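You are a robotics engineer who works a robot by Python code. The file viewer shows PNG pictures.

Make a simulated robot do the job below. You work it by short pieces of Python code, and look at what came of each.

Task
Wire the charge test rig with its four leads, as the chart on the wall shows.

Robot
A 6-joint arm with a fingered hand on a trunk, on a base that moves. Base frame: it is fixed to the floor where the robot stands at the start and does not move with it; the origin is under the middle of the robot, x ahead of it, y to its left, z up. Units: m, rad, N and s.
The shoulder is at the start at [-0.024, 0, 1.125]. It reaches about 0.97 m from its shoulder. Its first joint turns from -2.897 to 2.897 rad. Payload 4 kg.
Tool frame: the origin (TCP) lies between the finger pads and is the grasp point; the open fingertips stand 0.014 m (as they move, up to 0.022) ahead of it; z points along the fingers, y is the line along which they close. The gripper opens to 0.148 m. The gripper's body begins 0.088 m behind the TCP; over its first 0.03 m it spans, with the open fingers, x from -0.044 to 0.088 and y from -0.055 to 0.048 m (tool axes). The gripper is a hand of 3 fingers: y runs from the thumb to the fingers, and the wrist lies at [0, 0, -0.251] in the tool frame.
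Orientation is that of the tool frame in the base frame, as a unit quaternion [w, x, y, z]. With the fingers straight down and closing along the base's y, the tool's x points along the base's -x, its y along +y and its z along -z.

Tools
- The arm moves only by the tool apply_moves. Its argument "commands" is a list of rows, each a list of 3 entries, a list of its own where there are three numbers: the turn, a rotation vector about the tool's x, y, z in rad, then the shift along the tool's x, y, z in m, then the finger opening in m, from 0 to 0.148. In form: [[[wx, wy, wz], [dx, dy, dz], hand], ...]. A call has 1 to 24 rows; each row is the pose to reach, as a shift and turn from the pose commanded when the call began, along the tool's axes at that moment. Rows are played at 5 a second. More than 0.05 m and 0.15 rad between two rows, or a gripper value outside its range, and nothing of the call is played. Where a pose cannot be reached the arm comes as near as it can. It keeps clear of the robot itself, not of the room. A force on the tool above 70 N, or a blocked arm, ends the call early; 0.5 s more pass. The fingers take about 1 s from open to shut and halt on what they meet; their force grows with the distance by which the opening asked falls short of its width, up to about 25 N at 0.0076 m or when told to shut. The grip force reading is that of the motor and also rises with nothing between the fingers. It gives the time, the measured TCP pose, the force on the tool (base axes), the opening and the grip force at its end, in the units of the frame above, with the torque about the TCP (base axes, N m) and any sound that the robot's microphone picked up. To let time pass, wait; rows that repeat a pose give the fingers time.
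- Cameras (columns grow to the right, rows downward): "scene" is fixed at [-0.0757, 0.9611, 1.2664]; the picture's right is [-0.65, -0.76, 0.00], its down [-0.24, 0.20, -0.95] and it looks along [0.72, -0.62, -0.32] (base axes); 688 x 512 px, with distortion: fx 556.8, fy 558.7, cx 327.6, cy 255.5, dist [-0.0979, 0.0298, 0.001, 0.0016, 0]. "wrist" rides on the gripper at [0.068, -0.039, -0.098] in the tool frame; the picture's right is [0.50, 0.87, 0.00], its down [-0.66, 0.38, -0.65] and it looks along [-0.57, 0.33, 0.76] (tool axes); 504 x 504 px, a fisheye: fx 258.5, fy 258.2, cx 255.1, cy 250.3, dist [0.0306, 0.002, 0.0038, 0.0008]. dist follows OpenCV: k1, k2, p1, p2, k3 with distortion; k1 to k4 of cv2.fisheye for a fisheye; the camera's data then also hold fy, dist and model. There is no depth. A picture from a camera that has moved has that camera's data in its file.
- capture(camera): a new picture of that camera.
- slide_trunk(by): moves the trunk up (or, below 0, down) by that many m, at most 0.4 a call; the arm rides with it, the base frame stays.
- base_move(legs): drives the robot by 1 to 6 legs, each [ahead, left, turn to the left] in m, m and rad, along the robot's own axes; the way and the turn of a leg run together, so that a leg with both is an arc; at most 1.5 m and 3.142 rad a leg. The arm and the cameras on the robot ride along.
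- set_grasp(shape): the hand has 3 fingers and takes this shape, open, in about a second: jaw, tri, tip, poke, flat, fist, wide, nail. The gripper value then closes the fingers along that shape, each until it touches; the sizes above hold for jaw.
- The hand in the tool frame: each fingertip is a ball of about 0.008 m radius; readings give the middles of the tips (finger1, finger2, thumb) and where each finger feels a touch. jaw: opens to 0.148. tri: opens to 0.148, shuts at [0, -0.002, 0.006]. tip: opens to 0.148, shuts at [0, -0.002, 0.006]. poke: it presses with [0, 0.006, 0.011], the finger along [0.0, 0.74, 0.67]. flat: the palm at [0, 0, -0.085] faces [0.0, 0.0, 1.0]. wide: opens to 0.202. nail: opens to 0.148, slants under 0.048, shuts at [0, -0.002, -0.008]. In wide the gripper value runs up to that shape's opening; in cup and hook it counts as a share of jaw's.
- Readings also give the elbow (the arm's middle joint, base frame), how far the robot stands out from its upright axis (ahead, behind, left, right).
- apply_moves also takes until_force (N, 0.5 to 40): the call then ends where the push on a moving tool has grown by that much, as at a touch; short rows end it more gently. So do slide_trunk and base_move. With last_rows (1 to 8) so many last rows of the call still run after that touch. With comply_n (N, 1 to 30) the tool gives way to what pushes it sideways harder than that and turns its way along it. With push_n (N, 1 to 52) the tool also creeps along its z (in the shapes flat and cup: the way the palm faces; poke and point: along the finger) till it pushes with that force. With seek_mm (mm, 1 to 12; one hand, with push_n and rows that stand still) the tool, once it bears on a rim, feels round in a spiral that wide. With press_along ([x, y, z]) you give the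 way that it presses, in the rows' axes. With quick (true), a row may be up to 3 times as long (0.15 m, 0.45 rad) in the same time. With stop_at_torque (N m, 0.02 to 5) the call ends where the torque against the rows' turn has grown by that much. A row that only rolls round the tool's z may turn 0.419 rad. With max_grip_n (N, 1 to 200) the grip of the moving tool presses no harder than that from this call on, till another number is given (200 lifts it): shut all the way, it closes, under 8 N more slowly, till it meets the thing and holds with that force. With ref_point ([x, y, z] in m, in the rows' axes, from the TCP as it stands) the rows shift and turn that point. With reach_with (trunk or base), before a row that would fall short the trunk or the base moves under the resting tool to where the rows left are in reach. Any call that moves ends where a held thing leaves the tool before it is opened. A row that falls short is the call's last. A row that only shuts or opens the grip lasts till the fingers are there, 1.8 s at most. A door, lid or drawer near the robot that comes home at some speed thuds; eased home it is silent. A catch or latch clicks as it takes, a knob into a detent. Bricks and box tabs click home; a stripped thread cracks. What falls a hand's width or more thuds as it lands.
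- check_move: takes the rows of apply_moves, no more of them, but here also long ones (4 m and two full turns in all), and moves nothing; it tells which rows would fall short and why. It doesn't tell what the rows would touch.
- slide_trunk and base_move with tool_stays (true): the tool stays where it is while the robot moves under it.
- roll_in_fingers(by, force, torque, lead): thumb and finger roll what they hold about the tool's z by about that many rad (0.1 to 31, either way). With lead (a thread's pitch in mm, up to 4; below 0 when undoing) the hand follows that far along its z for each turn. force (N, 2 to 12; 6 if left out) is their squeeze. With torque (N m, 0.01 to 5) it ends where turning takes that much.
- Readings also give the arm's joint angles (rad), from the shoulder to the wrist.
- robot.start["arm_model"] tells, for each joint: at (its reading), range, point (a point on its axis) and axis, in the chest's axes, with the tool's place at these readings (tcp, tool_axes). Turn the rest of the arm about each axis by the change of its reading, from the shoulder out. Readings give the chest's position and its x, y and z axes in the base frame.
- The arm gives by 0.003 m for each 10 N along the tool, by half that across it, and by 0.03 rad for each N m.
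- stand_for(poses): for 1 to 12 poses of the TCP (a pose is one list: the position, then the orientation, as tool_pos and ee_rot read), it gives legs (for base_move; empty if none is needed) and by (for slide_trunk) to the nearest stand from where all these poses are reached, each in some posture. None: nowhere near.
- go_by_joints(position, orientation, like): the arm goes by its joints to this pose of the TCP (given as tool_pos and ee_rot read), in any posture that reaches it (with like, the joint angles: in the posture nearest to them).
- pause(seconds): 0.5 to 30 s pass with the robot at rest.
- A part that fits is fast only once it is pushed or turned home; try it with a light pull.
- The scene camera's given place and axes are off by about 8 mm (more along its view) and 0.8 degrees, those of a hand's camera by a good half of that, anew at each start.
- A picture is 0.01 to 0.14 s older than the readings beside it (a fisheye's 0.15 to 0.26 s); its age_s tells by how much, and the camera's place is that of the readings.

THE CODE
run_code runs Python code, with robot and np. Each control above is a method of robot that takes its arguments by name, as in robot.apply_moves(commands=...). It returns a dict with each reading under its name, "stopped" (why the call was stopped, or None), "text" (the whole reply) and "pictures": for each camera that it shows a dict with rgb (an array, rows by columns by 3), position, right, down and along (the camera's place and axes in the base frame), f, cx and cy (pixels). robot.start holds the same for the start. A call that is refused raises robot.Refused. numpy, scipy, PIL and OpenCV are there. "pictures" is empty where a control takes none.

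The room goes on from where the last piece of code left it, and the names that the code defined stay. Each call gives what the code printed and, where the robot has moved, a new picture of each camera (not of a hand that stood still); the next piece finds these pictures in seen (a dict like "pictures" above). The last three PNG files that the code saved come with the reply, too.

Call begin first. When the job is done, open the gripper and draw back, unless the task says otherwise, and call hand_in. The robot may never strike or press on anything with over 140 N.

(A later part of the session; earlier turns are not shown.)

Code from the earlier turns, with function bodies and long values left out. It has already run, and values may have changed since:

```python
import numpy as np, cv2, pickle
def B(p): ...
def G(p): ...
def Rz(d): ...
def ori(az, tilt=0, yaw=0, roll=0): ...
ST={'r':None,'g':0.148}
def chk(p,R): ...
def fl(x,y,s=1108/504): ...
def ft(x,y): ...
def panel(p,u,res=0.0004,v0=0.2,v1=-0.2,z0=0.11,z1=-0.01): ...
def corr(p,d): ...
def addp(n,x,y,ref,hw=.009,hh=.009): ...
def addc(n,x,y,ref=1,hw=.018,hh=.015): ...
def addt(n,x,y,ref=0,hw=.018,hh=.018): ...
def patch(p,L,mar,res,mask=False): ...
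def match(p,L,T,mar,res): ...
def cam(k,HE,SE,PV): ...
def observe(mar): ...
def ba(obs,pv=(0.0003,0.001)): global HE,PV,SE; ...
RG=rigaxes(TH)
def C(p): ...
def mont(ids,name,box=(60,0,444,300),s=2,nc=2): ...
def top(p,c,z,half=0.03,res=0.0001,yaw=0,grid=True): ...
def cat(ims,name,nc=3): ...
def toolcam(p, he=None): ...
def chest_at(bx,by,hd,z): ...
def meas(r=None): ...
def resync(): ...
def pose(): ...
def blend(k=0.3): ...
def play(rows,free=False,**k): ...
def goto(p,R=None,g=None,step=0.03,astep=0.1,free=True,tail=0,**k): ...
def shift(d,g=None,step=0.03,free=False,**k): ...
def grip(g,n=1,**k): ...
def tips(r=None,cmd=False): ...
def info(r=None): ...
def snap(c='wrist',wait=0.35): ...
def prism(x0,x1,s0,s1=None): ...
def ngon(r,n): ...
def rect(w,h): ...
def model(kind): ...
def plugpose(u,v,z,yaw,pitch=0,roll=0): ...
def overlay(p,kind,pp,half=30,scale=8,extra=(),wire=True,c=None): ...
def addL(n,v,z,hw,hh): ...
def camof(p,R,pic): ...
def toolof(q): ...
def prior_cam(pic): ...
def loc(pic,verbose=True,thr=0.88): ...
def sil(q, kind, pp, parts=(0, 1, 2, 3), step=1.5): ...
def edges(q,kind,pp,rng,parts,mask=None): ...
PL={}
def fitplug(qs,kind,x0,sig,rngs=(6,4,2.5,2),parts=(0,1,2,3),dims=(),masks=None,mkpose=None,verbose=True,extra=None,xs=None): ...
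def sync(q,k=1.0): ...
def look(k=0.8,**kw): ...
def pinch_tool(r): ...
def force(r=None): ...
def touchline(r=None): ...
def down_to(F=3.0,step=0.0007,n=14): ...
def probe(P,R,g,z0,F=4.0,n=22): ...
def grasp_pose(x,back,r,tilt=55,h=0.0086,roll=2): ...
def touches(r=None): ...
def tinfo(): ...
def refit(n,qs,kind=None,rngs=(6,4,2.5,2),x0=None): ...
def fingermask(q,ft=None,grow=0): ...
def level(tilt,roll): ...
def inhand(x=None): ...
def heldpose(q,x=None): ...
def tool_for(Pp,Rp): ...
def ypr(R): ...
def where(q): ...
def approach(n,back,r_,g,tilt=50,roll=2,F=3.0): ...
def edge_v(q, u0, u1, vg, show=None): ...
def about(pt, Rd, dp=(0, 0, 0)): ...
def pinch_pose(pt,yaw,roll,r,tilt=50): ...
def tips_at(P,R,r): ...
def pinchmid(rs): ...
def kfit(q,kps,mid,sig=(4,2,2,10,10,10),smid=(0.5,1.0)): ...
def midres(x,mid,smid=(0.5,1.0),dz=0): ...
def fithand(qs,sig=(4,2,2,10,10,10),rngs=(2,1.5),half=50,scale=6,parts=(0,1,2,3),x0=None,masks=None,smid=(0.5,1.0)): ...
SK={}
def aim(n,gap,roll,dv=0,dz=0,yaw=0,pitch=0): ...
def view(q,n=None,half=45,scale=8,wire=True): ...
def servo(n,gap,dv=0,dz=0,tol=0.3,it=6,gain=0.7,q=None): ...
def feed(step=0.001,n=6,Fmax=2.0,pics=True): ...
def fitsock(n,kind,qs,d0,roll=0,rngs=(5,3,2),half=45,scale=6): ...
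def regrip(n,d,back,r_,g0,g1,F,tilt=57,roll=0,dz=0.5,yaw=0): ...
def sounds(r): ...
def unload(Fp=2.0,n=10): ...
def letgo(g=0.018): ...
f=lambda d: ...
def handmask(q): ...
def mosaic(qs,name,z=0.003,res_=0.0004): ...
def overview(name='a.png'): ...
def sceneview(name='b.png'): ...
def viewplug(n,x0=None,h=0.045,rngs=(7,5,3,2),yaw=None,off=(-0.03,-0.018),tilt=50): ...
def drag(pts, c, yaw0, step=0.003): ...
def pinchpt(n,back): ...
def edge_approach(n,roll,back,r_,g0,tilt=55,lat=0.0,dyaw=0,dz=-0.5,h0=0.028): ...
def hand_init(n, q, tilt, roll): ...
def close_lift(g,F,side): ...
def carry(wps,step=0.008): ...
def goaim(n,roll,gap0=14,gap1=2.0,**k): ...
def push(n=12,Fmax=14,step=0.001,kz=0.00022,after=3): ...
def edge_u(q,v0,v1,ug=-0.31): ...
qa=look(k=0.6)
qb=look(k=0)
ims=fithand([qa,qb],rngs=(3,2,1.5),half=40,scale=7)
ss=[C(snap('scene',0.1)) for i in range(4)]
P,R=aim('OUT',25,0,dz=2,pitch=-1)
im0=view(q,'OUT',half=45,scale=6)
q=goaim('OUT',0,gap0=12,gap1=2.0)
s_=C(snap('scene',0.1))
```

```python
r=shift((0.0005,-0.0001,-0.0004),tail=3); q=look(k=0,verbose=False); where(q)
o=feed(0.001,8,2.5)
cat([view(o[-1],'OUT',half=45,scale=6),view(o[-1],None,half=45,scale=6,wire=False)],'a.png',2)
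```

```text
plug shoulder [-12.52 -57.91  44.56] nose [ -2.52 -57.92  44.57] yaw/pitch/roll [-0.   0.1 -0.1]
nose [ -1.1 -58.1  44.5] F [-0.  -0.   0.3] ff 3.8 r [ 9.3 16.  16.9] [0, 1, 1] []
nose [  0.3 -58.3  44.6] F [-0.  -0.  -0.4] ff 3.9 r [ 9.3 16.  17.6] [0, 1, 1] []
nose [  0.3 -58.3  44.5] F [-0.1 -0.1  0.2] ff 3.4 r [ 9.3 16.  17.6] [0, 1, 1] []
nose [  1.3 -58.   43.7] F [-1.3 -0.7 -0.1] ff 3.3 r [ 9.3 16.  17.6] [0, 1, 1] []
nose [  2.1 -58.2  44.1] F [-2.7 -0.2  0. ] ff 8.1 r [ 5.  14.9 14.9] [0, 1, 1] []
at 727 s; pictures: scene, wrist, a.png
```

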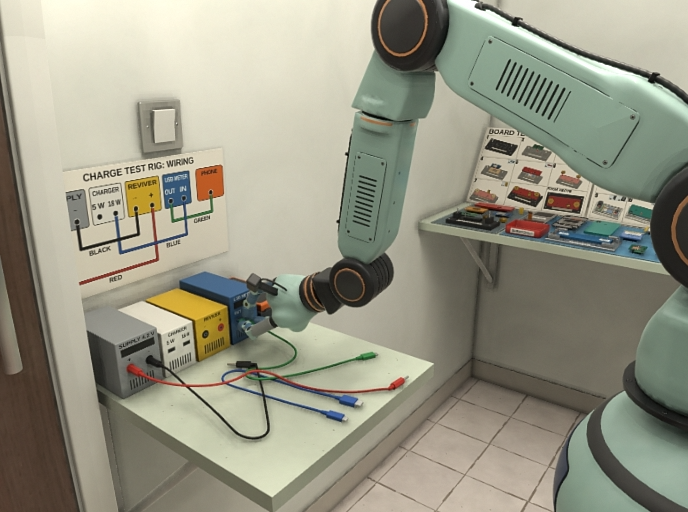

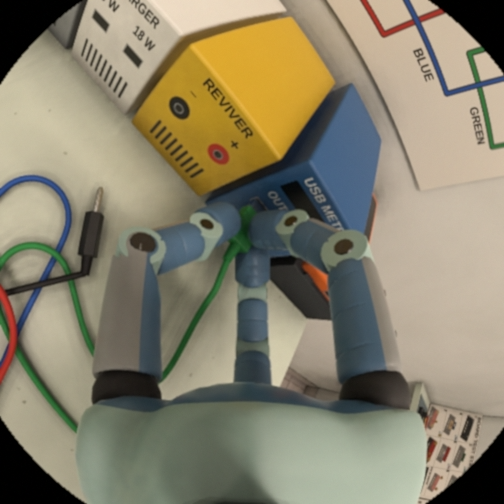

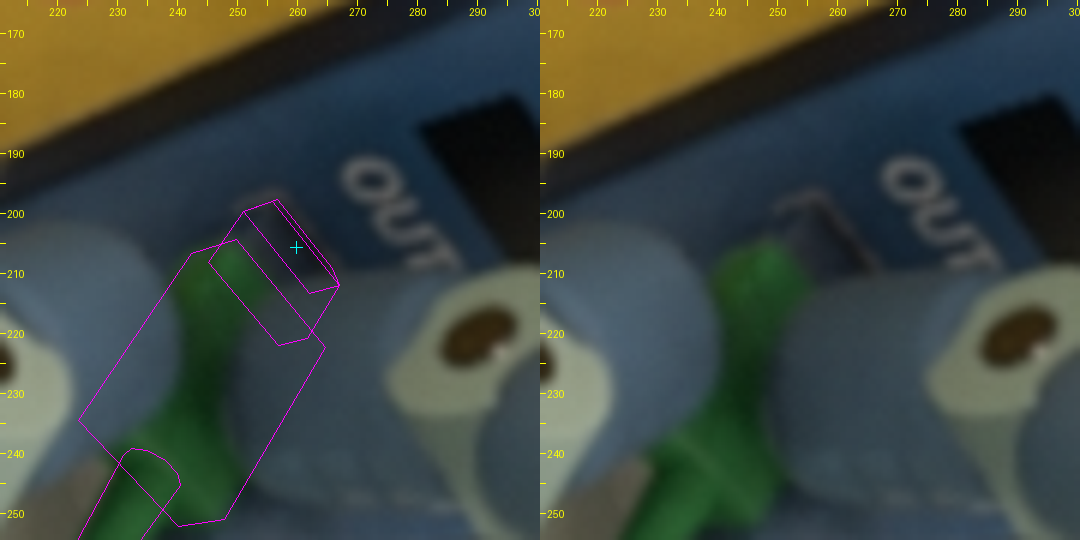

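```python
o=push(6,7)
cat([view(o[-1],'OUT',half=45,scale=6),view(o[-1],None,half=45,scale=6,wire=False)],'a.png',2); tinfo()
```

```text
tcp [-29.3 -60.1  55.4] F [-3.7 -0.3 -0.2] ff 7.6 r [ 3.4 14.9 14.9] [0, 1, 1] []
tcp [-27.8 -60.4  55.5] F [-3.4 -0.1 -0.5] ff 7.9 r [ 3.3 15.3 14.9] [0, 1, 1] []
tcp [-27.3 -59.8  55.6] F [-3.6 -1.2  0. ] ff 8.1 r [ 3.3 15.3 14.9] [0, 1, 1] []
tcp [-27.  -60.   54.9] F [-5.3 -0.4  0. ] ff 8.0 r [ 3.3 15.3 14.9] [0, 1, 1] []
tcp [-26.8 -60.2  55.1] F [-6.3  0.3  0.4] ff 8.2 r [ 3.3 15.3 14.9] [0, 1, 1] []
tcp [-26.  -60.5  55.3] F [-8.2  0.3  0.7] ff 8.0 r [ 3.3 16.5 15.5] [0, 1, 1] []
   tips [[-23.6, -59.9, 58.2], [-25.6, -72.0, 43.4], [-24.6, -45.2, 47.7]] contacts (rig axes, from tip) [None, [0.3, 5.7, 1.3], [-0.4, -4.7, 0.4]]
at 732 s; pictures: scene, wrist, a.png
```

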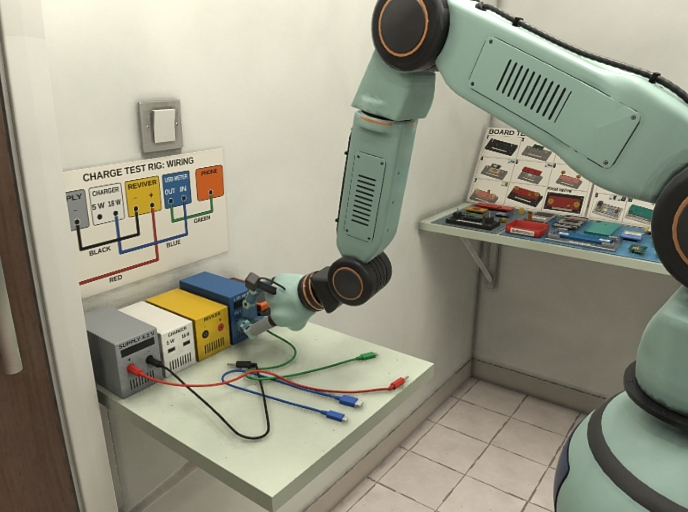

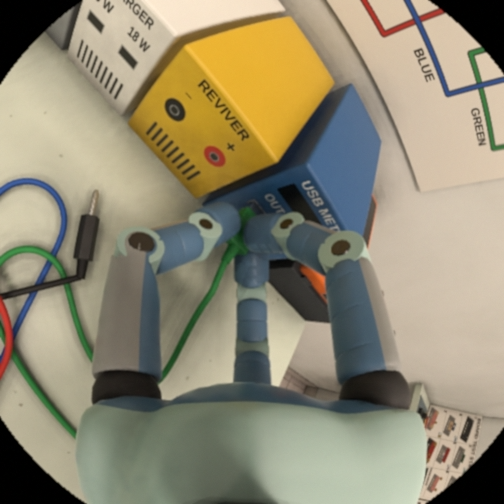

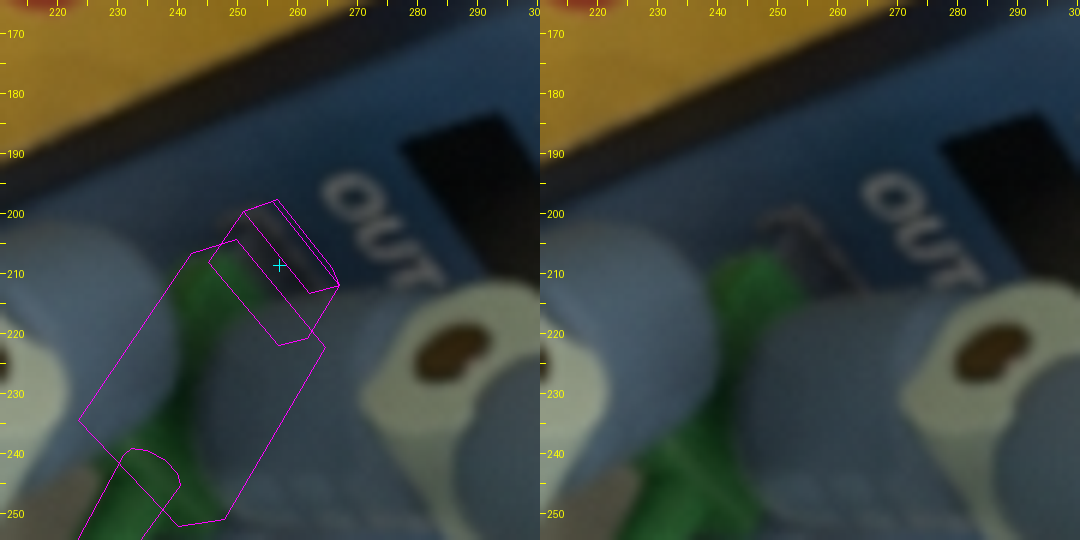

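```python
r=grip(0.003,3,max_grip_n=13); info(); tinfo()
o=push(14,14,after=2)
cat([view(o[-1],'OUT',half=45,scale=6),view(o[-1],None,half=45,scale=6,wire=False)],'a.png',2); tinfo()
```

```text
cmd [-22.6 -60.7  54.4] meas [-25.5 -59.6  55.7] F [-8.4  0.5  1. ] w 0.0167 ff 12.9 r [ 0.5 14.8 14.7] z [-1.4  5.3  4.4]
    touch: [[-0.0047, 0.0016, 0.0068], [-0.012, 0.0021, 0.0051], [-0.0021, -0.0113, 0.0051]]
   tips [[-26.4, -59.7, 56.8], [-24.0, -71.5, 45.6], [-25.6, -46.0, 48.6]] contacts (rig axes, from tip) [[5.4, -2.8, -7.7], [-1.4, 5.5, -1.4], [0.7, -3.8, -0.8]]
tcp [-25.8 -60.2  55.8] F [-10.   -0.3   1.4] ff 13.3 r [ 0.2 14.5 14.7] [1, 1, 1] []
tcp [-24.9 -60.3  55.9] F [-9.  -0.5  0.7] ff 13.3 r [ 0.2 15.7 14.7] [1, 1, 1] []
tcp [-24.7 -60.3  55.9] F [-10.   -0.5   0.6] ff 12.9 r [ 0.2 15.7 14.7] [1, 1, 1] []
tcp [-24.3 -60.2  56.1] F [-11.4  -0.9   0.9] ff 13.1 r [ 0.2 14.6 14.7] [1, 1, 1] []
tcp [-23.4 -60.4  56.3] F [-12.9  -0.7   0.9] ff 12.3 r [ 0.2 14.6 14.7] [1, 1, 1] []
tcp [-22.4 -61.1  56.5] F [-13.2   0.1   0.4] ff 12.6 r [-1.  14.6 14.7] [1, 1, 1] []
tcp [-21.1 -60.7  56.5] F [-14.9  -1.    1.1] ff 12.5 r [-1.  14.6 14.7] [1, 1, 1] []
   tips [[-23.0, -59.0, 56.2], [-20.8, -71.8, 46.2], [-21.0, -46.7, 48.8]] contacts (rig axes, from tip) [[5.0, -4.2, -6.8], [1.2, 4.3, -0.5], [1.3, -4.1, -0.6]]
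at 739 s; pictures: scene, wrist, a.png
```

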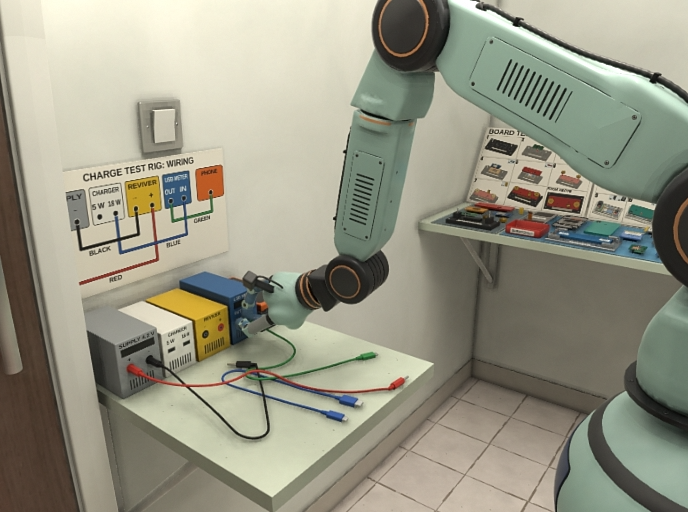

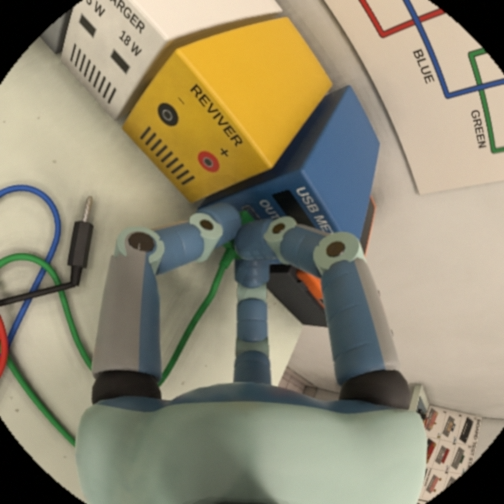

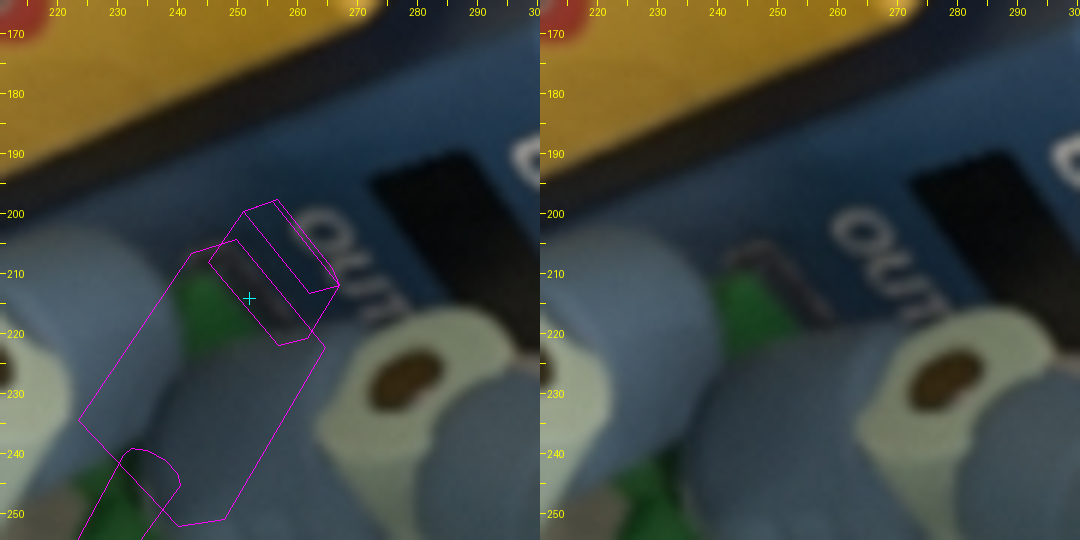

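```python
q=look(k=0)
r=grip(0.002,3,max_grip_n=18); info()
o=push(9,20,after=2)
cat([view(o[-1],'OUT',half=45,scale=6),view(o[-1],None,half=45,scale=6,wire=False)],'a.png',2); tinfo(); q=look(k=0)
```

```text
loc 300 9 marks, res 0.15 shift [-0.19  0.26  0.36] [ 0.2  2.8 -1.7] tcp [-21.1 -60.7  56.6] cmd [-15.6 -60.9  55.3]
cmd [-15.6 -60.9  55.3] meas [-20.4 -58.3  55.4] F [-13.9  -0.9   1.7] w 0.0178 ff 18.4 r [ 1.6 14.6 14.8] z [-3.   4.1  3.7]
    touch: [[-0.0061, -0.0002, 0.0044], [-0.0107, 0.0027, 0.0058], [-0.0016, -0.0106, 0.0043]]
tcp [-19.9 -60.6  56.7] F [-14.4  -0.2   2.2] ff 18.1 r [-2.  14.6 14.8] [1, 1, 1] []
tcp [-19.2 -60.8  57.4] F [-14.8  -0.2   2. ] ff 18.0 r [-1.4 14.6 15.1] [1, 1, 1] []
tcp [-18.6 -61.   57.7] F [-15.8  -0.6   1.7] ff 18.0 r [-1.4 15.4 15.1] [1, 1, 1] []
tcp [-17.5 -61.1  57.9] F [-15.1   0.2   1.2] ff 18.5 r [-1.4 15.4 15.1] [1, 1, 1] []
tcp [-16.7 -61.2  57.9] F [-14.8   0.    0.5] ff 17.8 r [-1.7 15.4 15.1] [1, 1, 1] []
tcp [-15.1 -61.3  58.2] F [-14.5   1.5   1.1] ff 17.9 r [-1.8 15.5 15.1] [1, 1, 1] ['heard: snap']
tcp [-14.9 -61.2  58.2] F [-14.6   2.2   0.8] ff 18.3 r [-1.8 15.5 15.2] [1, 1, 1] []
tcp [-14.1 -60.3  57.7] F [-14.2   0.    0.2] ff 17.9 r [-0.9 15.7 15.2] [1, 1, 1] []
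   tips [[-16.4, -58.6, 57.8], [-14.0, -71.2, 46.4], [-14.2, -45.0, 50.6]] contacts (rig axes, from tip) [[3.8, -1.8, -7.7], [0.1, 6.4, 0.4], [0.3, -4.4, 0.2]]
loc 309 8 marks, res 0.15 shift [-0.11 -0.57  0.01] [ 0.   1.4 -2.6] tcp [-14.  -60.3  57.7] cmd [ -7.6 -60.3  57.7]
at 748 s; pictures: scene, wrist, a.png
```

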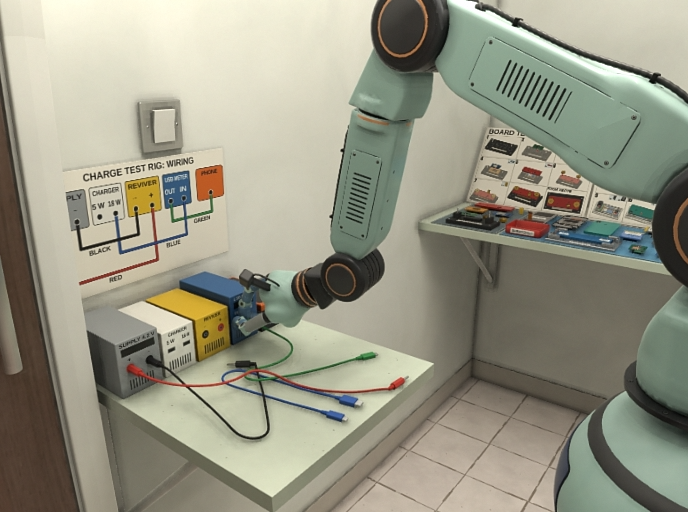

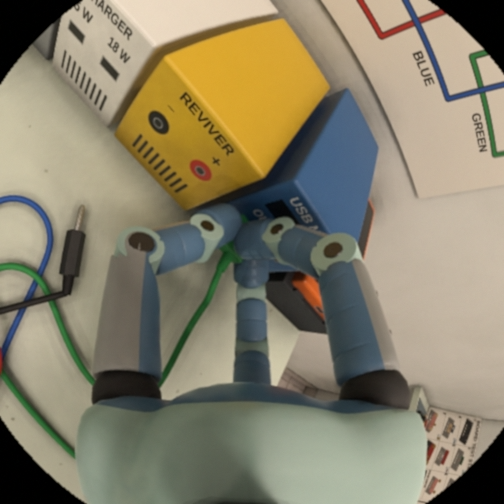

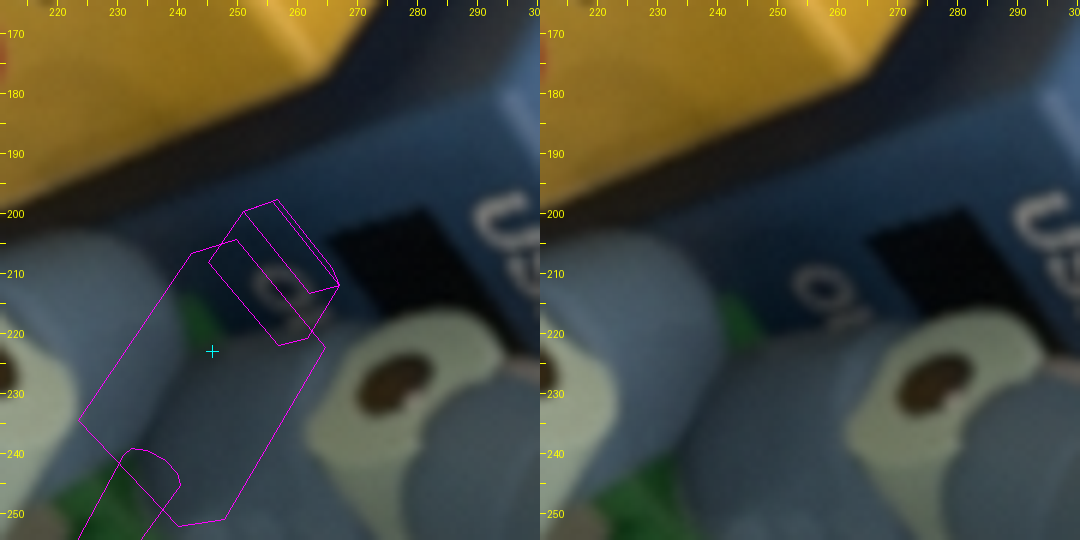

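```python
unload(1.5,12); r=shift((0.0008,0,0),tail=2); info()
a=letgo(0.026)
r=shift((-0.012,-0.025,0.008),step=0.008,tail=2); b=look()
x,ims=fitsock('OUT','A',[a,b],0.5,0); cat(ims,'a.png',2); s_=sceneview()
```

```text
back [-11.9   0.9  -1. ] [];  back [-11.5   0.   -1.7] [];  back [-9.6  1.  -0.2] [];  back [-9.   1.  -0.2] [];  back [-7.3 -0.  -1.8] [];  back [-6.2  0.3 -2.1] [];  back [-3.7 -1.8 -1.2] [];  back [-2.4 -1.7 -0.9] [];  back [-1.5 -0.3 -0.5] [];  back [-0.3 -0.3 -2.2] [];  back [ 3.4 -0.2 -1.6] [];
cmd [-17.8 -60.3  57.7] meas [-17.2 -58.4  58. ] F [ 3.  -0.8 -1.3] w 0.0151 ff 17.8 r [ 1.8 15.1 13.7] z [-3.2  5.7  5.1]
    touch: [[-0.0069, 0.0012, 0.0051], [-0.0112, 0.0037, 0.0064], [-0.0034, -0.0109, 0.0048]]
cmd [-17.8 -60.3  57.7] meas [-19.4 -58.   57.4] F [ 0.2 -0.4 -0.4] w 0.0259 ff 0.1 r [17.2 21.1 21.1] z [4.8 6.  6.2]
    touch: [[0.018, 0.0111, 0.0103], -, -]
   tips [[-6.9, -59.8, 70.0], [-18.8, -74.9, 43.6], [-19.4, -38.3, 47.5]] contacts (rig axes, from tip) [[6.7, -0.2, 0.7], None, None]
cmd [-21.9 -60.7  61.1] meas [-23.2 -58.2  61.3] F [-3.   0.4 -1.1] w 0.026 ff 0.0 r [20.4 21.1 21.1] z [5.2 6.  6.2]
    touch: [[0.0207, 0.0135, 0.0135], -, -]
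loc 310 15 marks, res 0.13 shift [-0.06 -0.06  0.38] [-0.7  0.5  0. ] tcp [-36.2 -60.8  77.7] cmd [-35.9 -60.7  77.1]
loc 311 15 marks, res 0.13 shift [-0.55 -1.06  0.46] [-0.3  0.3 -0.6] tcp [-48.4 -84.6  86.6] cmd [-48.1 -85.8  85.6]
fit [ -2.31 -58.27  45.1    1.23  -1.17  -0.54] n [40, 47] med res px 0.30
at 768 s; pictures: scene, wrist, a.png, b.png
```

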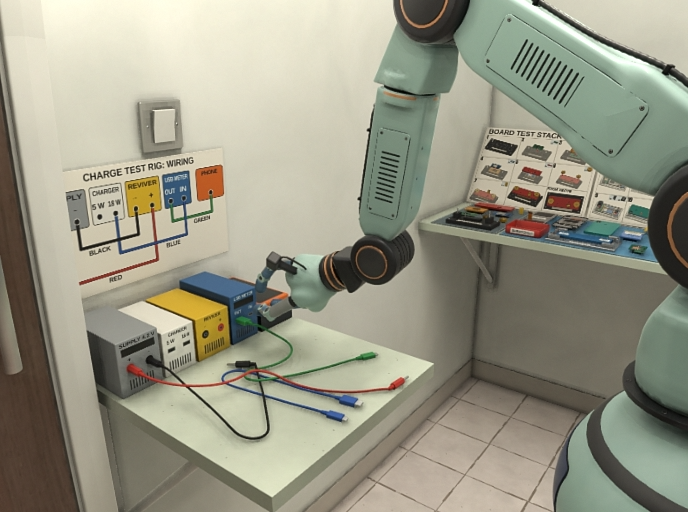

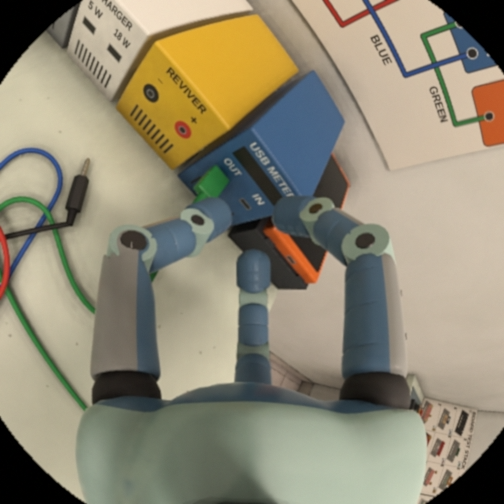

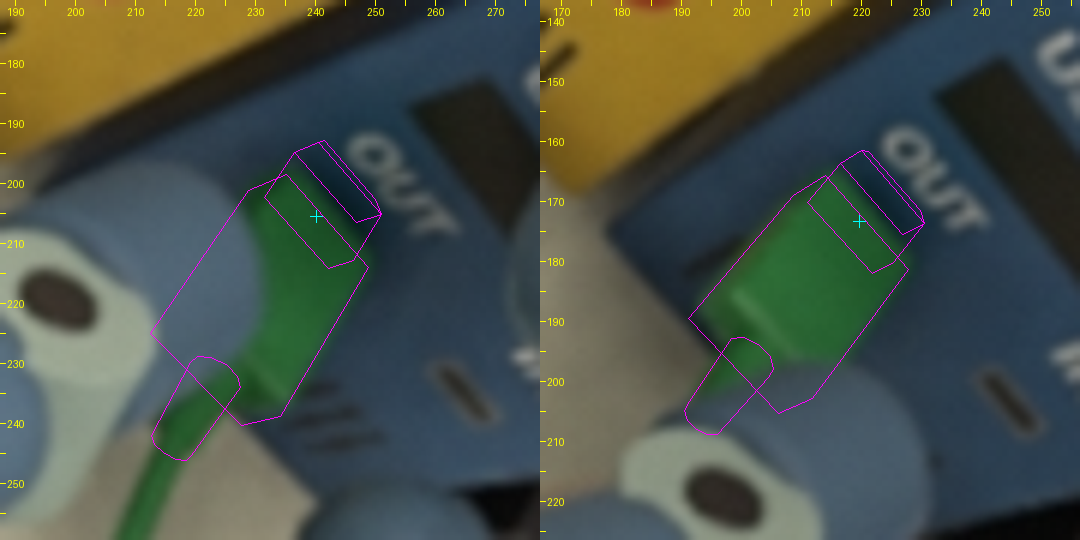

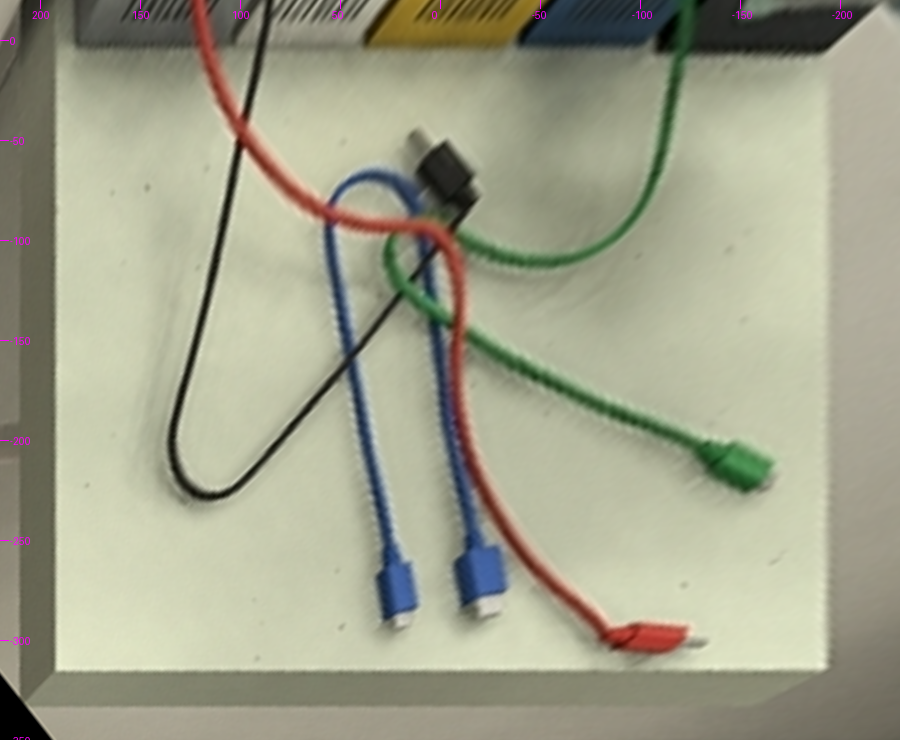

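```python
r=goto(B((-0.12,-0.12,0.10)),ori(30,52,-20,2),g=0.02,tail=1)
print(chk(B((-0.19,-0.125,0.06)),ori(30,50,-105,2)))
r=goto(B((-0.19,-0.13,0.08)),ori(30,50,-70,2),tail=1); info()
a,ims=viewplug('gC',[-217,-161,3.6,-110,0,0],yaw=-105,off=(-0.028,-0.022)); info()
cat([ims[0],cv2.resize(top(a,(-0.21,-0.15),0.006,half=0.04,res=0.0002),(ims[0].shape[1],ims[0].shape[0]))],'a.png',2)
```

```text
every row is in reach
fingertips at the last pose, as now bent (base frame): [[0.547, 0.378, 0.889], [0.534, 0.395, 0.868], [0.565, 0.394, 0.869]]
cmd [-189.6 -129.6   79.9] meas [-188.7 -128.7   79.7] F [0.  0.5 0.8] w 0.0187 ff 0.1 r [19.1 17.8 17.7] z [5.5 5.8 5.7]
loc 313 0 marks, res 0.00 shift [0. 0. 0.] [0. 0. 0.] tcp [-228.  -116.5   43.1] cmd [-227.6 -116.2   44.5]
fit [-218.13 -159.26    3.6  -117.66   -0.04    0.01] n [84] med res px 0.26
cmd [-228.  -116.4   43.4] meas [-227.1 -115.3   43.3] F [-0.3  0.4 -0.1] w 0.0187 ff 0.1 r [19.1 17.8 17.7] z [5.5 5.8 5.7]
at 773 s; pictures: scene, wrist, a.png
```

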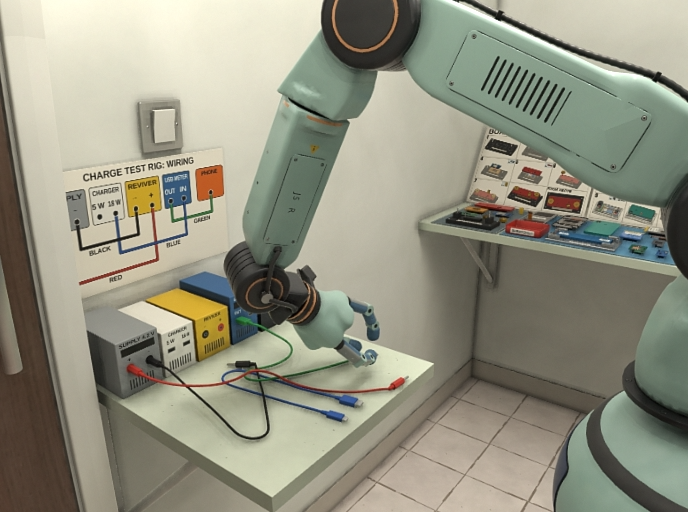

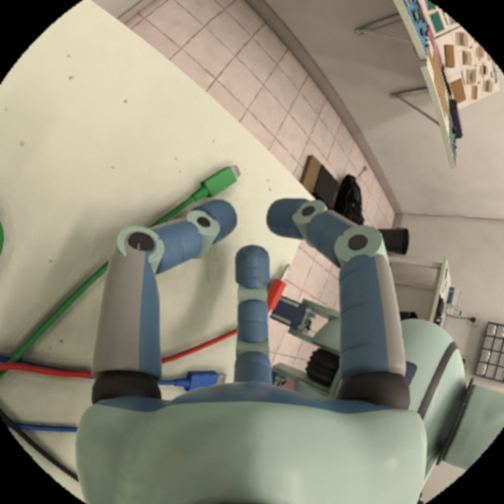

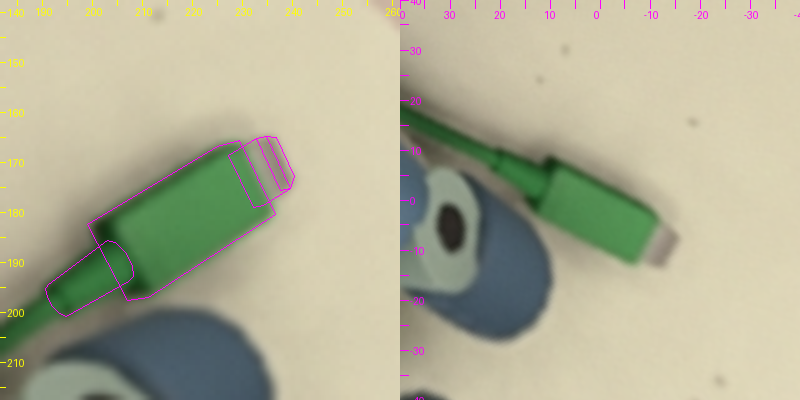

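```python
q=approach('gC',0.0175,0.0135,0.02,tilt=50,F=2.0)
ims=refit('gC',[q],rngs=(4,3,2))
print('pinch wanted',pinchpt('gC',17.5),'is',(G(toolof(q)[0]+toolof(q)[1]@pinch_tool(0.0135))*1000).round(1), ST['r']['joint angles'])
cat(ims,'a.png',1)
```

```text
loc 314 0 marks, res 0.00 shift [0. 0. 0.] [0. 0. 0.] tcp [-210.1 -143.7   34.8] cmd [-210.2 -143.4   35.6]
loc 315 0 marks, res 0.00 shift [0. 0. 0.] [0. 0. 0.] tcp [-210.3 -143.4   24.6] cmd [-210.2 -143.4   23.6]
cmd [-210.2 -143.4   18.5] meas [-210.9 -143.7   19.6] F [ 0.4 -1.1  2.6] w 0.0207 ff 0.0 r [19.1 17.6 18.2] z [5.5 6.1 6.1]
    touch: [-, [-0.0233, 0.009, 0.0106], [-0.0052, -0.019, 0.015]]
   tips [[-218.8, -158.2, 30.7], [-223.8, -136.0, 8.5], [-196.1, -149.9, 9.1]] contacts (rig axes, from tip) [None, [-2.9, 2.8, -8.5], [-3.0, -2.7, -9.3]]
loc 316 0 marks, res 0.00 shift [0. 0. 0.] [0. 0. 0.] tcp [-211.5 -144.1   19.6] cmd [-210.2 -143.4   18.5]
fit [-218.91 -159.26    3.56 -117.26   -0.02   -0.  ] n [77] med res px 0.25
pinch wanted [-210.8899 -143.7039] is [-211.3 -144.5   10.6] [-0.098, 1.047, 0.0, 1.499, 2.346, -1.197, 0.635]
at 779 s; pictures: scene, wrist, a.png
```

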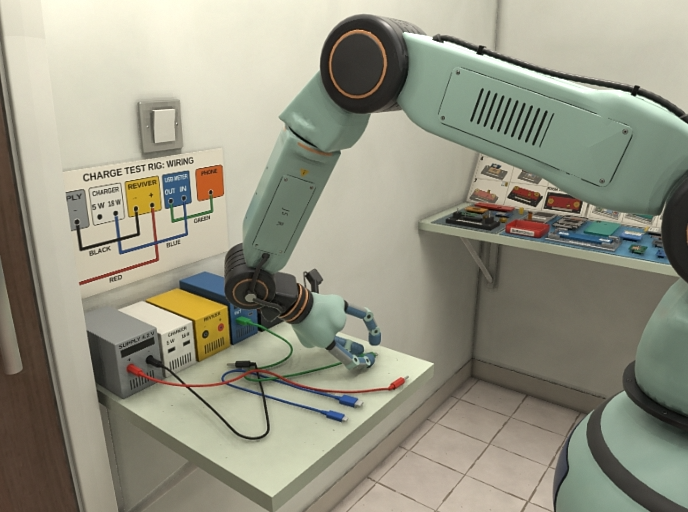

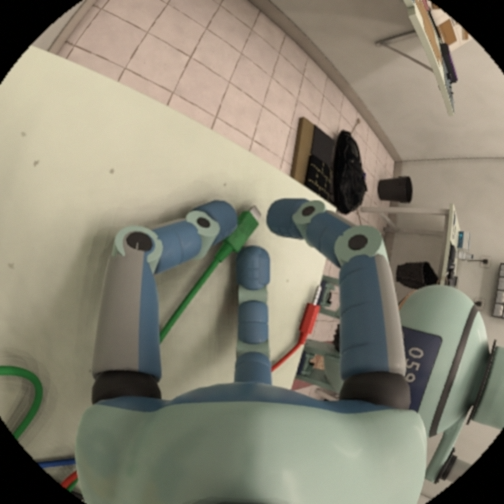

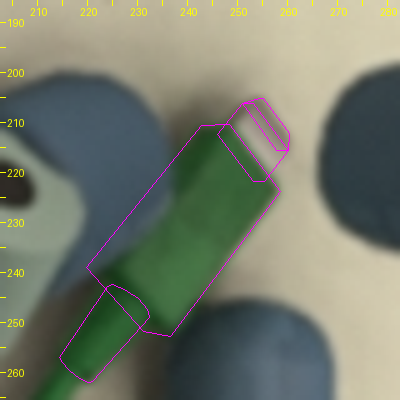

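```python
r=grip(0.004,7,max_grip_n=2.2); info(); tinfo(); b=look(k=0); ims=refit('gC',[b],rngs=(3,2))
c=pinchpt('gC',17.5); y0=-117.7
r=drag([(-213,-156,-100),(-209,-168,-78)],c,y0)
b=look(k=0); ims+=refit('gC',[b],x0=[-209+17.5*np.cos(np.radians(-80)),-168+17.5*np.sin(np.radians(-80)),3.6,-80,0,0],rngs=(5,3,2)); tinfo()
cat(ims,'a.png',2)
```

```text
cmd [-210.2 -143.4   18.5] meas [-210.7 -143.1   19.7] F [0.1 0.2 1.2] w 0.009 ff 2.3 r [ 8.7 11.  12.3] z [4.4 5.5 4.9]
    touch: [-, [-0.0078, 0.0003, 0.0068], [-0.0055, -0.0103, 0.0093]]
   tips [[-215.8, -150.6, 23.5], [-219.8, -139.6, 12.1], [-201.0, -147.6, 11.8]] contacts (rig axes, from tip) [None, [5.2, -2.6, -2.0], [-4.1, 0.7, -5.5]]
loc 317 0 marks, res 0.00 shift [0. 0. 0.] [0. 0. 0.] tcp [-211.3 -143.5   19.7] cmd [-210.2 -143.4   18.5]
fit [-220.05 -160.35    3.58 -116.71    0.      0.  ] n [49] med res px 0.62
drag (-213, -156, -100) F [-0.3  1.4  2.1] ff 2.1 [ 8.7  9.9 10. ] [0, 1, 1]
drag (-209, -168, -78) F [-0.9  0.3  3.4] ff 3.0 [ 8.7 10.6  9.9] [0, 1, 1]
loc 318 0 marks, res 0.00 shift [0. 0. 0.] [0. 0. 0.] tcp [-209.2 -166.6   20.5] cmd [-208.3 -165.7   18.5]
fit [-206.46 -184.26    3.59  -84.26   -0.     -0.  ] n [30] med res px 0.36
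   tips [[-207.8, -173.8, 24.2], [-218.2, -168.0, 14.6], [-199.7, -163.3, 14.5]] contacts (rig axes, from tip) [None, [6.3, -2.2, -5.9], [-3.0, -0.6, -6.8]]
at 785 s; pictures: scene, wrist, a.png
```

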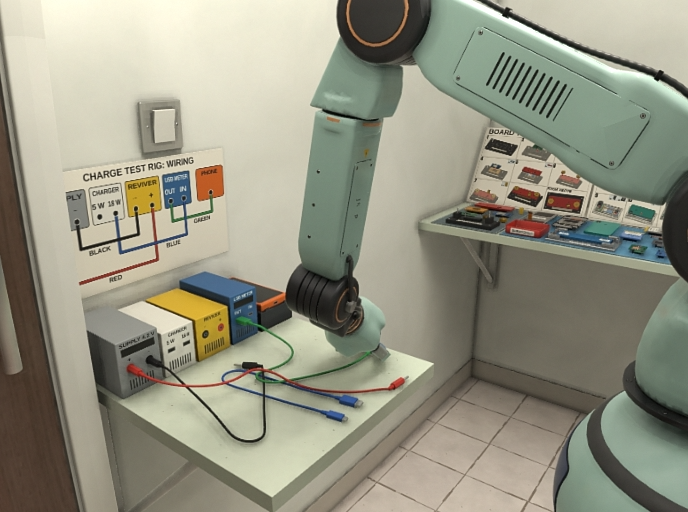

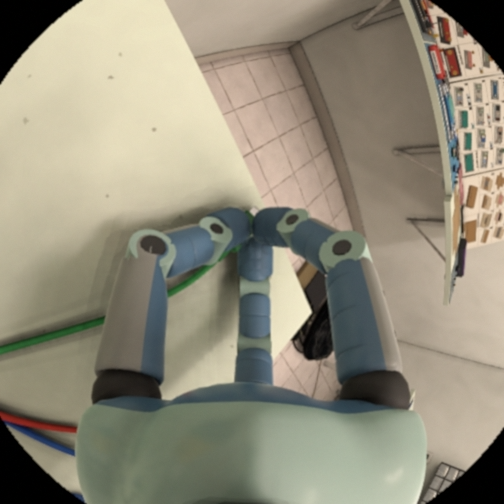

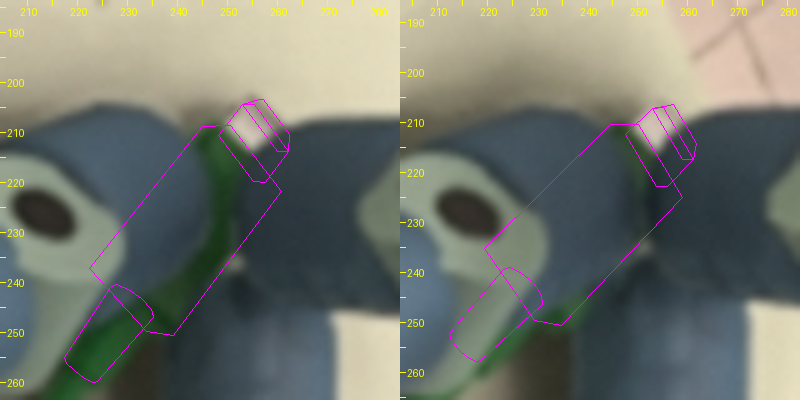

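```python
r=shift((0,0,0.0015),step=0.001,tail=1)
r=grip(0.018,3); info(); b=look(k=0); ims=refit('gC',[b],rngs=(5,3,2))
def pinchnow(q,r_): return G(toolof(q)[0]+toolof(q)[1]@pinch_tool(r_))*1000
print('pinch wanted',pinchpt('gC',17.5),'is',pinchnow(b,0.014).round(1))
cat(ims,'a.png',1)
```

```text
cmd [-208.3 -165.7   20. ] meas [-207.1 -165.9   20.3] F [0.1 0.  0.3] w 0.0184 ff 0.1 r [17.9 16.3 17.2] z [6.2 6.4 6.1]
loc 319 0 marks, res 0.00 shift [0. 0. 0.] [0. 0. 0.] tcp [-208.9 -166.5   20.4] cmd [-208.3 -165.7   20. ]
fit [-210.56 -184.84    3.61  -93.66    0.01   -0.  ] n [44] med res px 0.85
pinch wanted [-209.443  -167.3742] is [-208.6 -166.5   11.2]
at 787 s; pictures: scene, wrist, a.png
```

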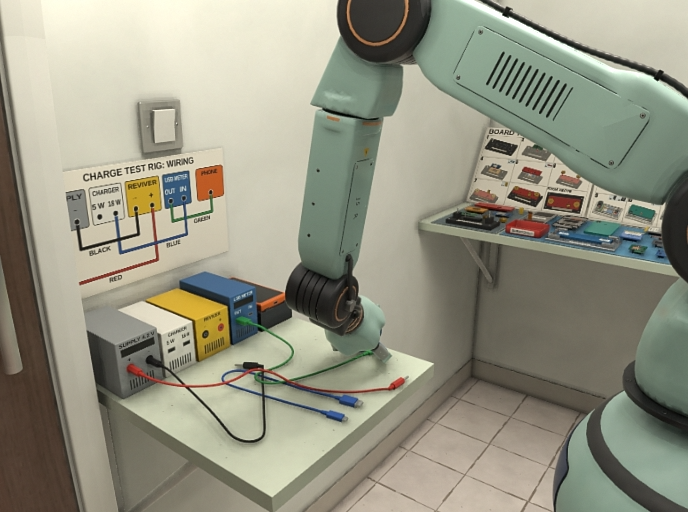

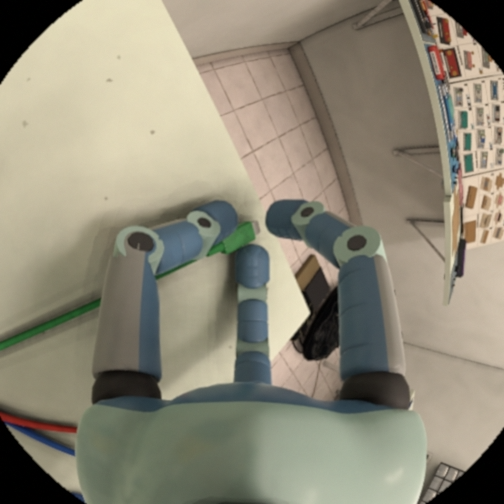

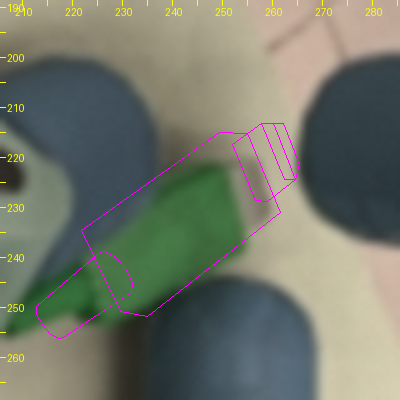

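```python
ims=refit('gC',[b],x0=[-213,-181,3.6,-103,0,0],rngs=(4,3,2))
r=shift((0,0,0.008),step=0.004,tail=1)
def seat(n,back,r_,g,tilt=50,roll=2,F=2.0,dyaw=0):
    # tips down on the shelf on both sides of plug n, centred by the picture
    for h in (0.008,0.004):
        x=PL[n].copy(); c=pinchpt(n,back); P,R=pinch_pose((c[0],c[1],8.6),x[3]+dyaw,roll,r_,tilt=tilt)
        r=goto(P+[0,0,h],R,g=g,step=0.004,astep=0.06,tail=2,free=False); q=look(k=0.5,verbose=False); ims=refit(n,[q],rngs=(4,3,2))
    e=pinchpt(n,back)-pinchnow(q,r_)[:2]; print('   err',e.round(1))
    r=shift((e[0]*0.0008,e[1]*0.0008,-0.001),tail=2)
    down_to(F); tinfo(); q=look(k=0,verbose=False); ims=refit(n,[q],rngs=(3,2)); print('   err',(pinchpt(n,back)-pinchnow(q,r_)[:2]).round(1))
    return q,ims
q,i2=seat('gC',17.0,0.014,0.017)
cat(ims+i2,'a.png',2)
```

```text
fit [-211.61 -178.97    3.57 -102.52   -0.02   -0.  ] n [60] med res px 0.28
fit [-212.03 -178.96    3.59 -102.03   -0.01   -0.  ] n [60] med res px 0.15
fit [-212.23 -179.91    3.6  -102.53   -0.01   -0.01] n [61] med res px 0.18
   err [ 1.  -0.3]
cmd [-208.5 -162.7   17.4] meas [-207.7 -160.8   20. ] F [0.1 0.1 3.5] w 0.0169 ff 0.1 r [17.9 16.8 16.1] z [6.2 6.1 6.2]
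    touch: [-, [-0.0205, 0.0066, 0.0113], [-0.0047, -0.0174, 0.015]]
   tips [[-211.3, -176.6, 29.7], [-221.6, -157.2, 9.3], [-193.8, -163.0, 10.0]] contacts (rig axes, from tip) [None, [-0.9, 0.3, -8.2], [-1.5, -3.8, -9.0]]
fit [-212.24 -180.2     3.59 -102.19   -0.01   -0.  ] n [68] med res px 0.20
   err [-0.1 -1.4]
at 798 s; pictures: scene, wrist, a.png
```

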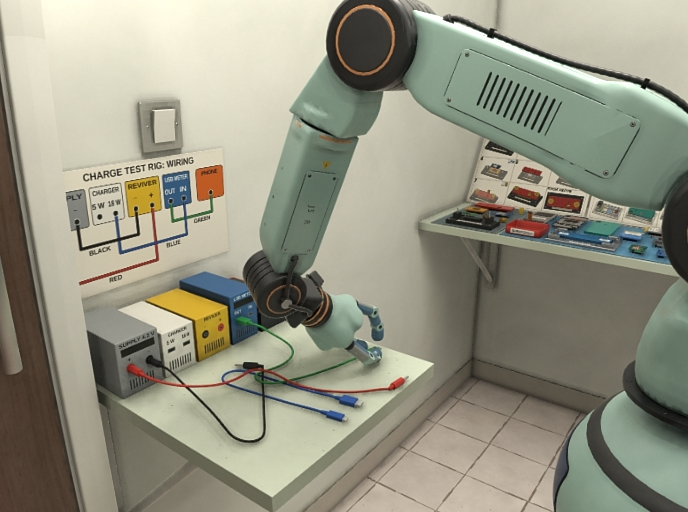

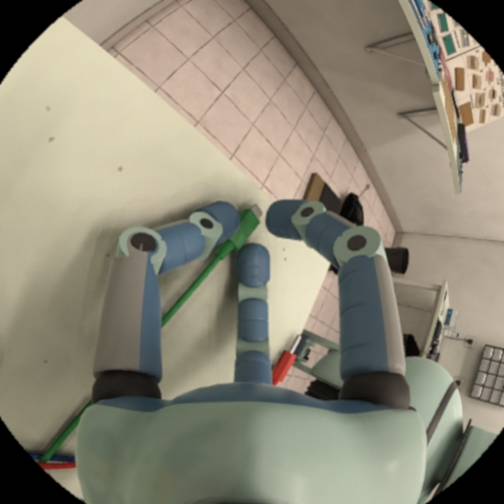

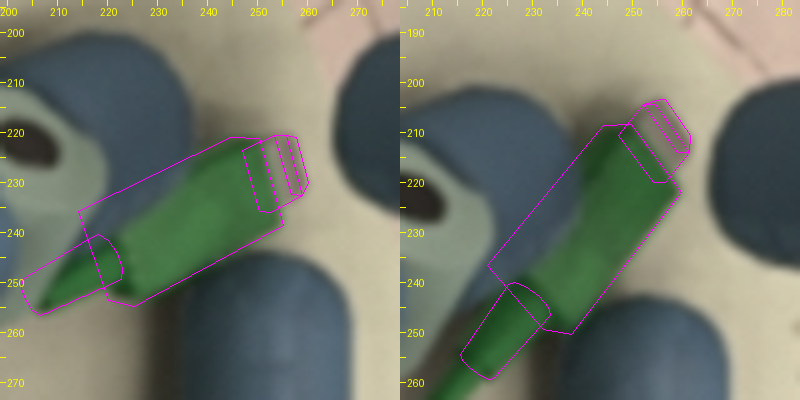

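```python
r=grip(0.011,5,max_grip_n=3); info(); tinfo()
r=shift((0,0,-0.001),tail=3); info(); tinfo()
b=look(k=0,verbose=False); ims=refit('gC',[b],rngs=(3,2))
DR={'c':pinchpt('gC',18.0),'y':ypr(pose()[1]@ori(30,50,0,2).T@RG)[0]}; print(DR)
def dstep(n,u,v,yw,back=18):
    lag=PL[n][3]-DR['y']; r=drag([(u,v,yw)],DR['c'],DR['y']); DR.update(c=np.array([u,v]),y=yw)
    q=look(k=0,verbose=False); p=pinchnow(q,0.0135); a=np.radians(yw+lag)
    im=refit(n,[q],x0=[p[0]+back*np.cos(a),p[1]+back*np.sin(a),0,yw+lag,0,0],rngs=(4,3,2)); tinfo()
    d=Rz(-PL[n][3])[:2,:2]@(PL[n][:2]-p[:2]); print('   shoulder from pinch',d.round(1),'lag %.1f'%(PL[n][3]-yw))
    return q,im
q,i2=dstep('gC',-205,-168,-78); ims+=i2
q,i2=dstep('gC',-198,-175,-55); ims+=i2
cat(ims,'a.png',3)
```

```text
cmd [-208.5 -162.7   17.4] meas [-208.  -160.9   18.5] F [-0.2  0.   1. ] w 0.014 ff 3.2 r [12.1 13.5 13.5] z [4.1 5.6 5.1]
    touch: [-, [-0.0099, 0.0016, 0.0066], [-0.0053, -0.0094, 0.0069]]
   tips [[-211.2, -171.4, 25.1], [-219.9, -159.1, 10.2], [-196.1, -163.2, 10.7]] contacts (rig axes, from tip) [None, [6.0, -0.7, -2.1], [-6.0, 1.7, -3.5]]
cmd [-208.5 -162.7   16.4] meas [-206.7 -161.5   18. ] F [-0.1  0.6  3.4] w 0.0144 ff 3.4 r [12.1 13.9 12.9] z [4.1 5.4 4.9]
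    touch: [-, [-0.0101, 0.0018, 0.0064], [-0.0046, -0.011, 0.009]]
   tips [[-209.8, -172.0, 24.6], [-219.1, -159.5, 9.9], [-195.4, -163.6, 10.5]] contacts (rig axes, from tip) [None, [6.3, -0.5, -2.3], [-4.0, -0.3, -5.2]]
fit [-210.81 -180.63    3.58  -99.07    0.01    0.01] n [56] med res px 0.33
{'c': array([-207.9677, -162.8593]), 'y': np.float64(-102.03936344703705)}
drag (-205, -168, -78) F [1.1 0.7 3.9] ff 3.1 [12.1 13.  12.9] [0, 1, 1]
fit [-202.48 -185.27    3.58  -80.38    0.      0.  ] n [51] med res px 0.41
   tips [[-203.5, -177.4, 24.7], [-216.1, -168.5, 10.3], [-193.7, -163.9, 10.4]] contacts (rig axes, from tip) [None, [5.5, 0.5, -3.4], [-3.3, -1.4, -5.9]]
   shoulder from pinch [17.6  0.4] lag -2.4
drag (-198, -175, -55) F [-1.6 -0.1  5.9] ff 3.2 [12.1 13.2 12.9] [0, 1, 1]
fit [-189.74 -190.5     3.59  -63.37   -0.      0.  ] n [44] med res px 0.53
   tips [[-192.0, -182.5, 23.2], [-207.5, -179.9, 9.4], [-188.2, -166.2, 9.1]] contacts (rig axes, from tip) [None, [5.5, 2.5, -2.5], [-4.5, -3.2, -4.7]]
   shoulder from pinch [18.   0.1] lag -8.4
at 805 s; pictures: scene, wrist, a.png
```

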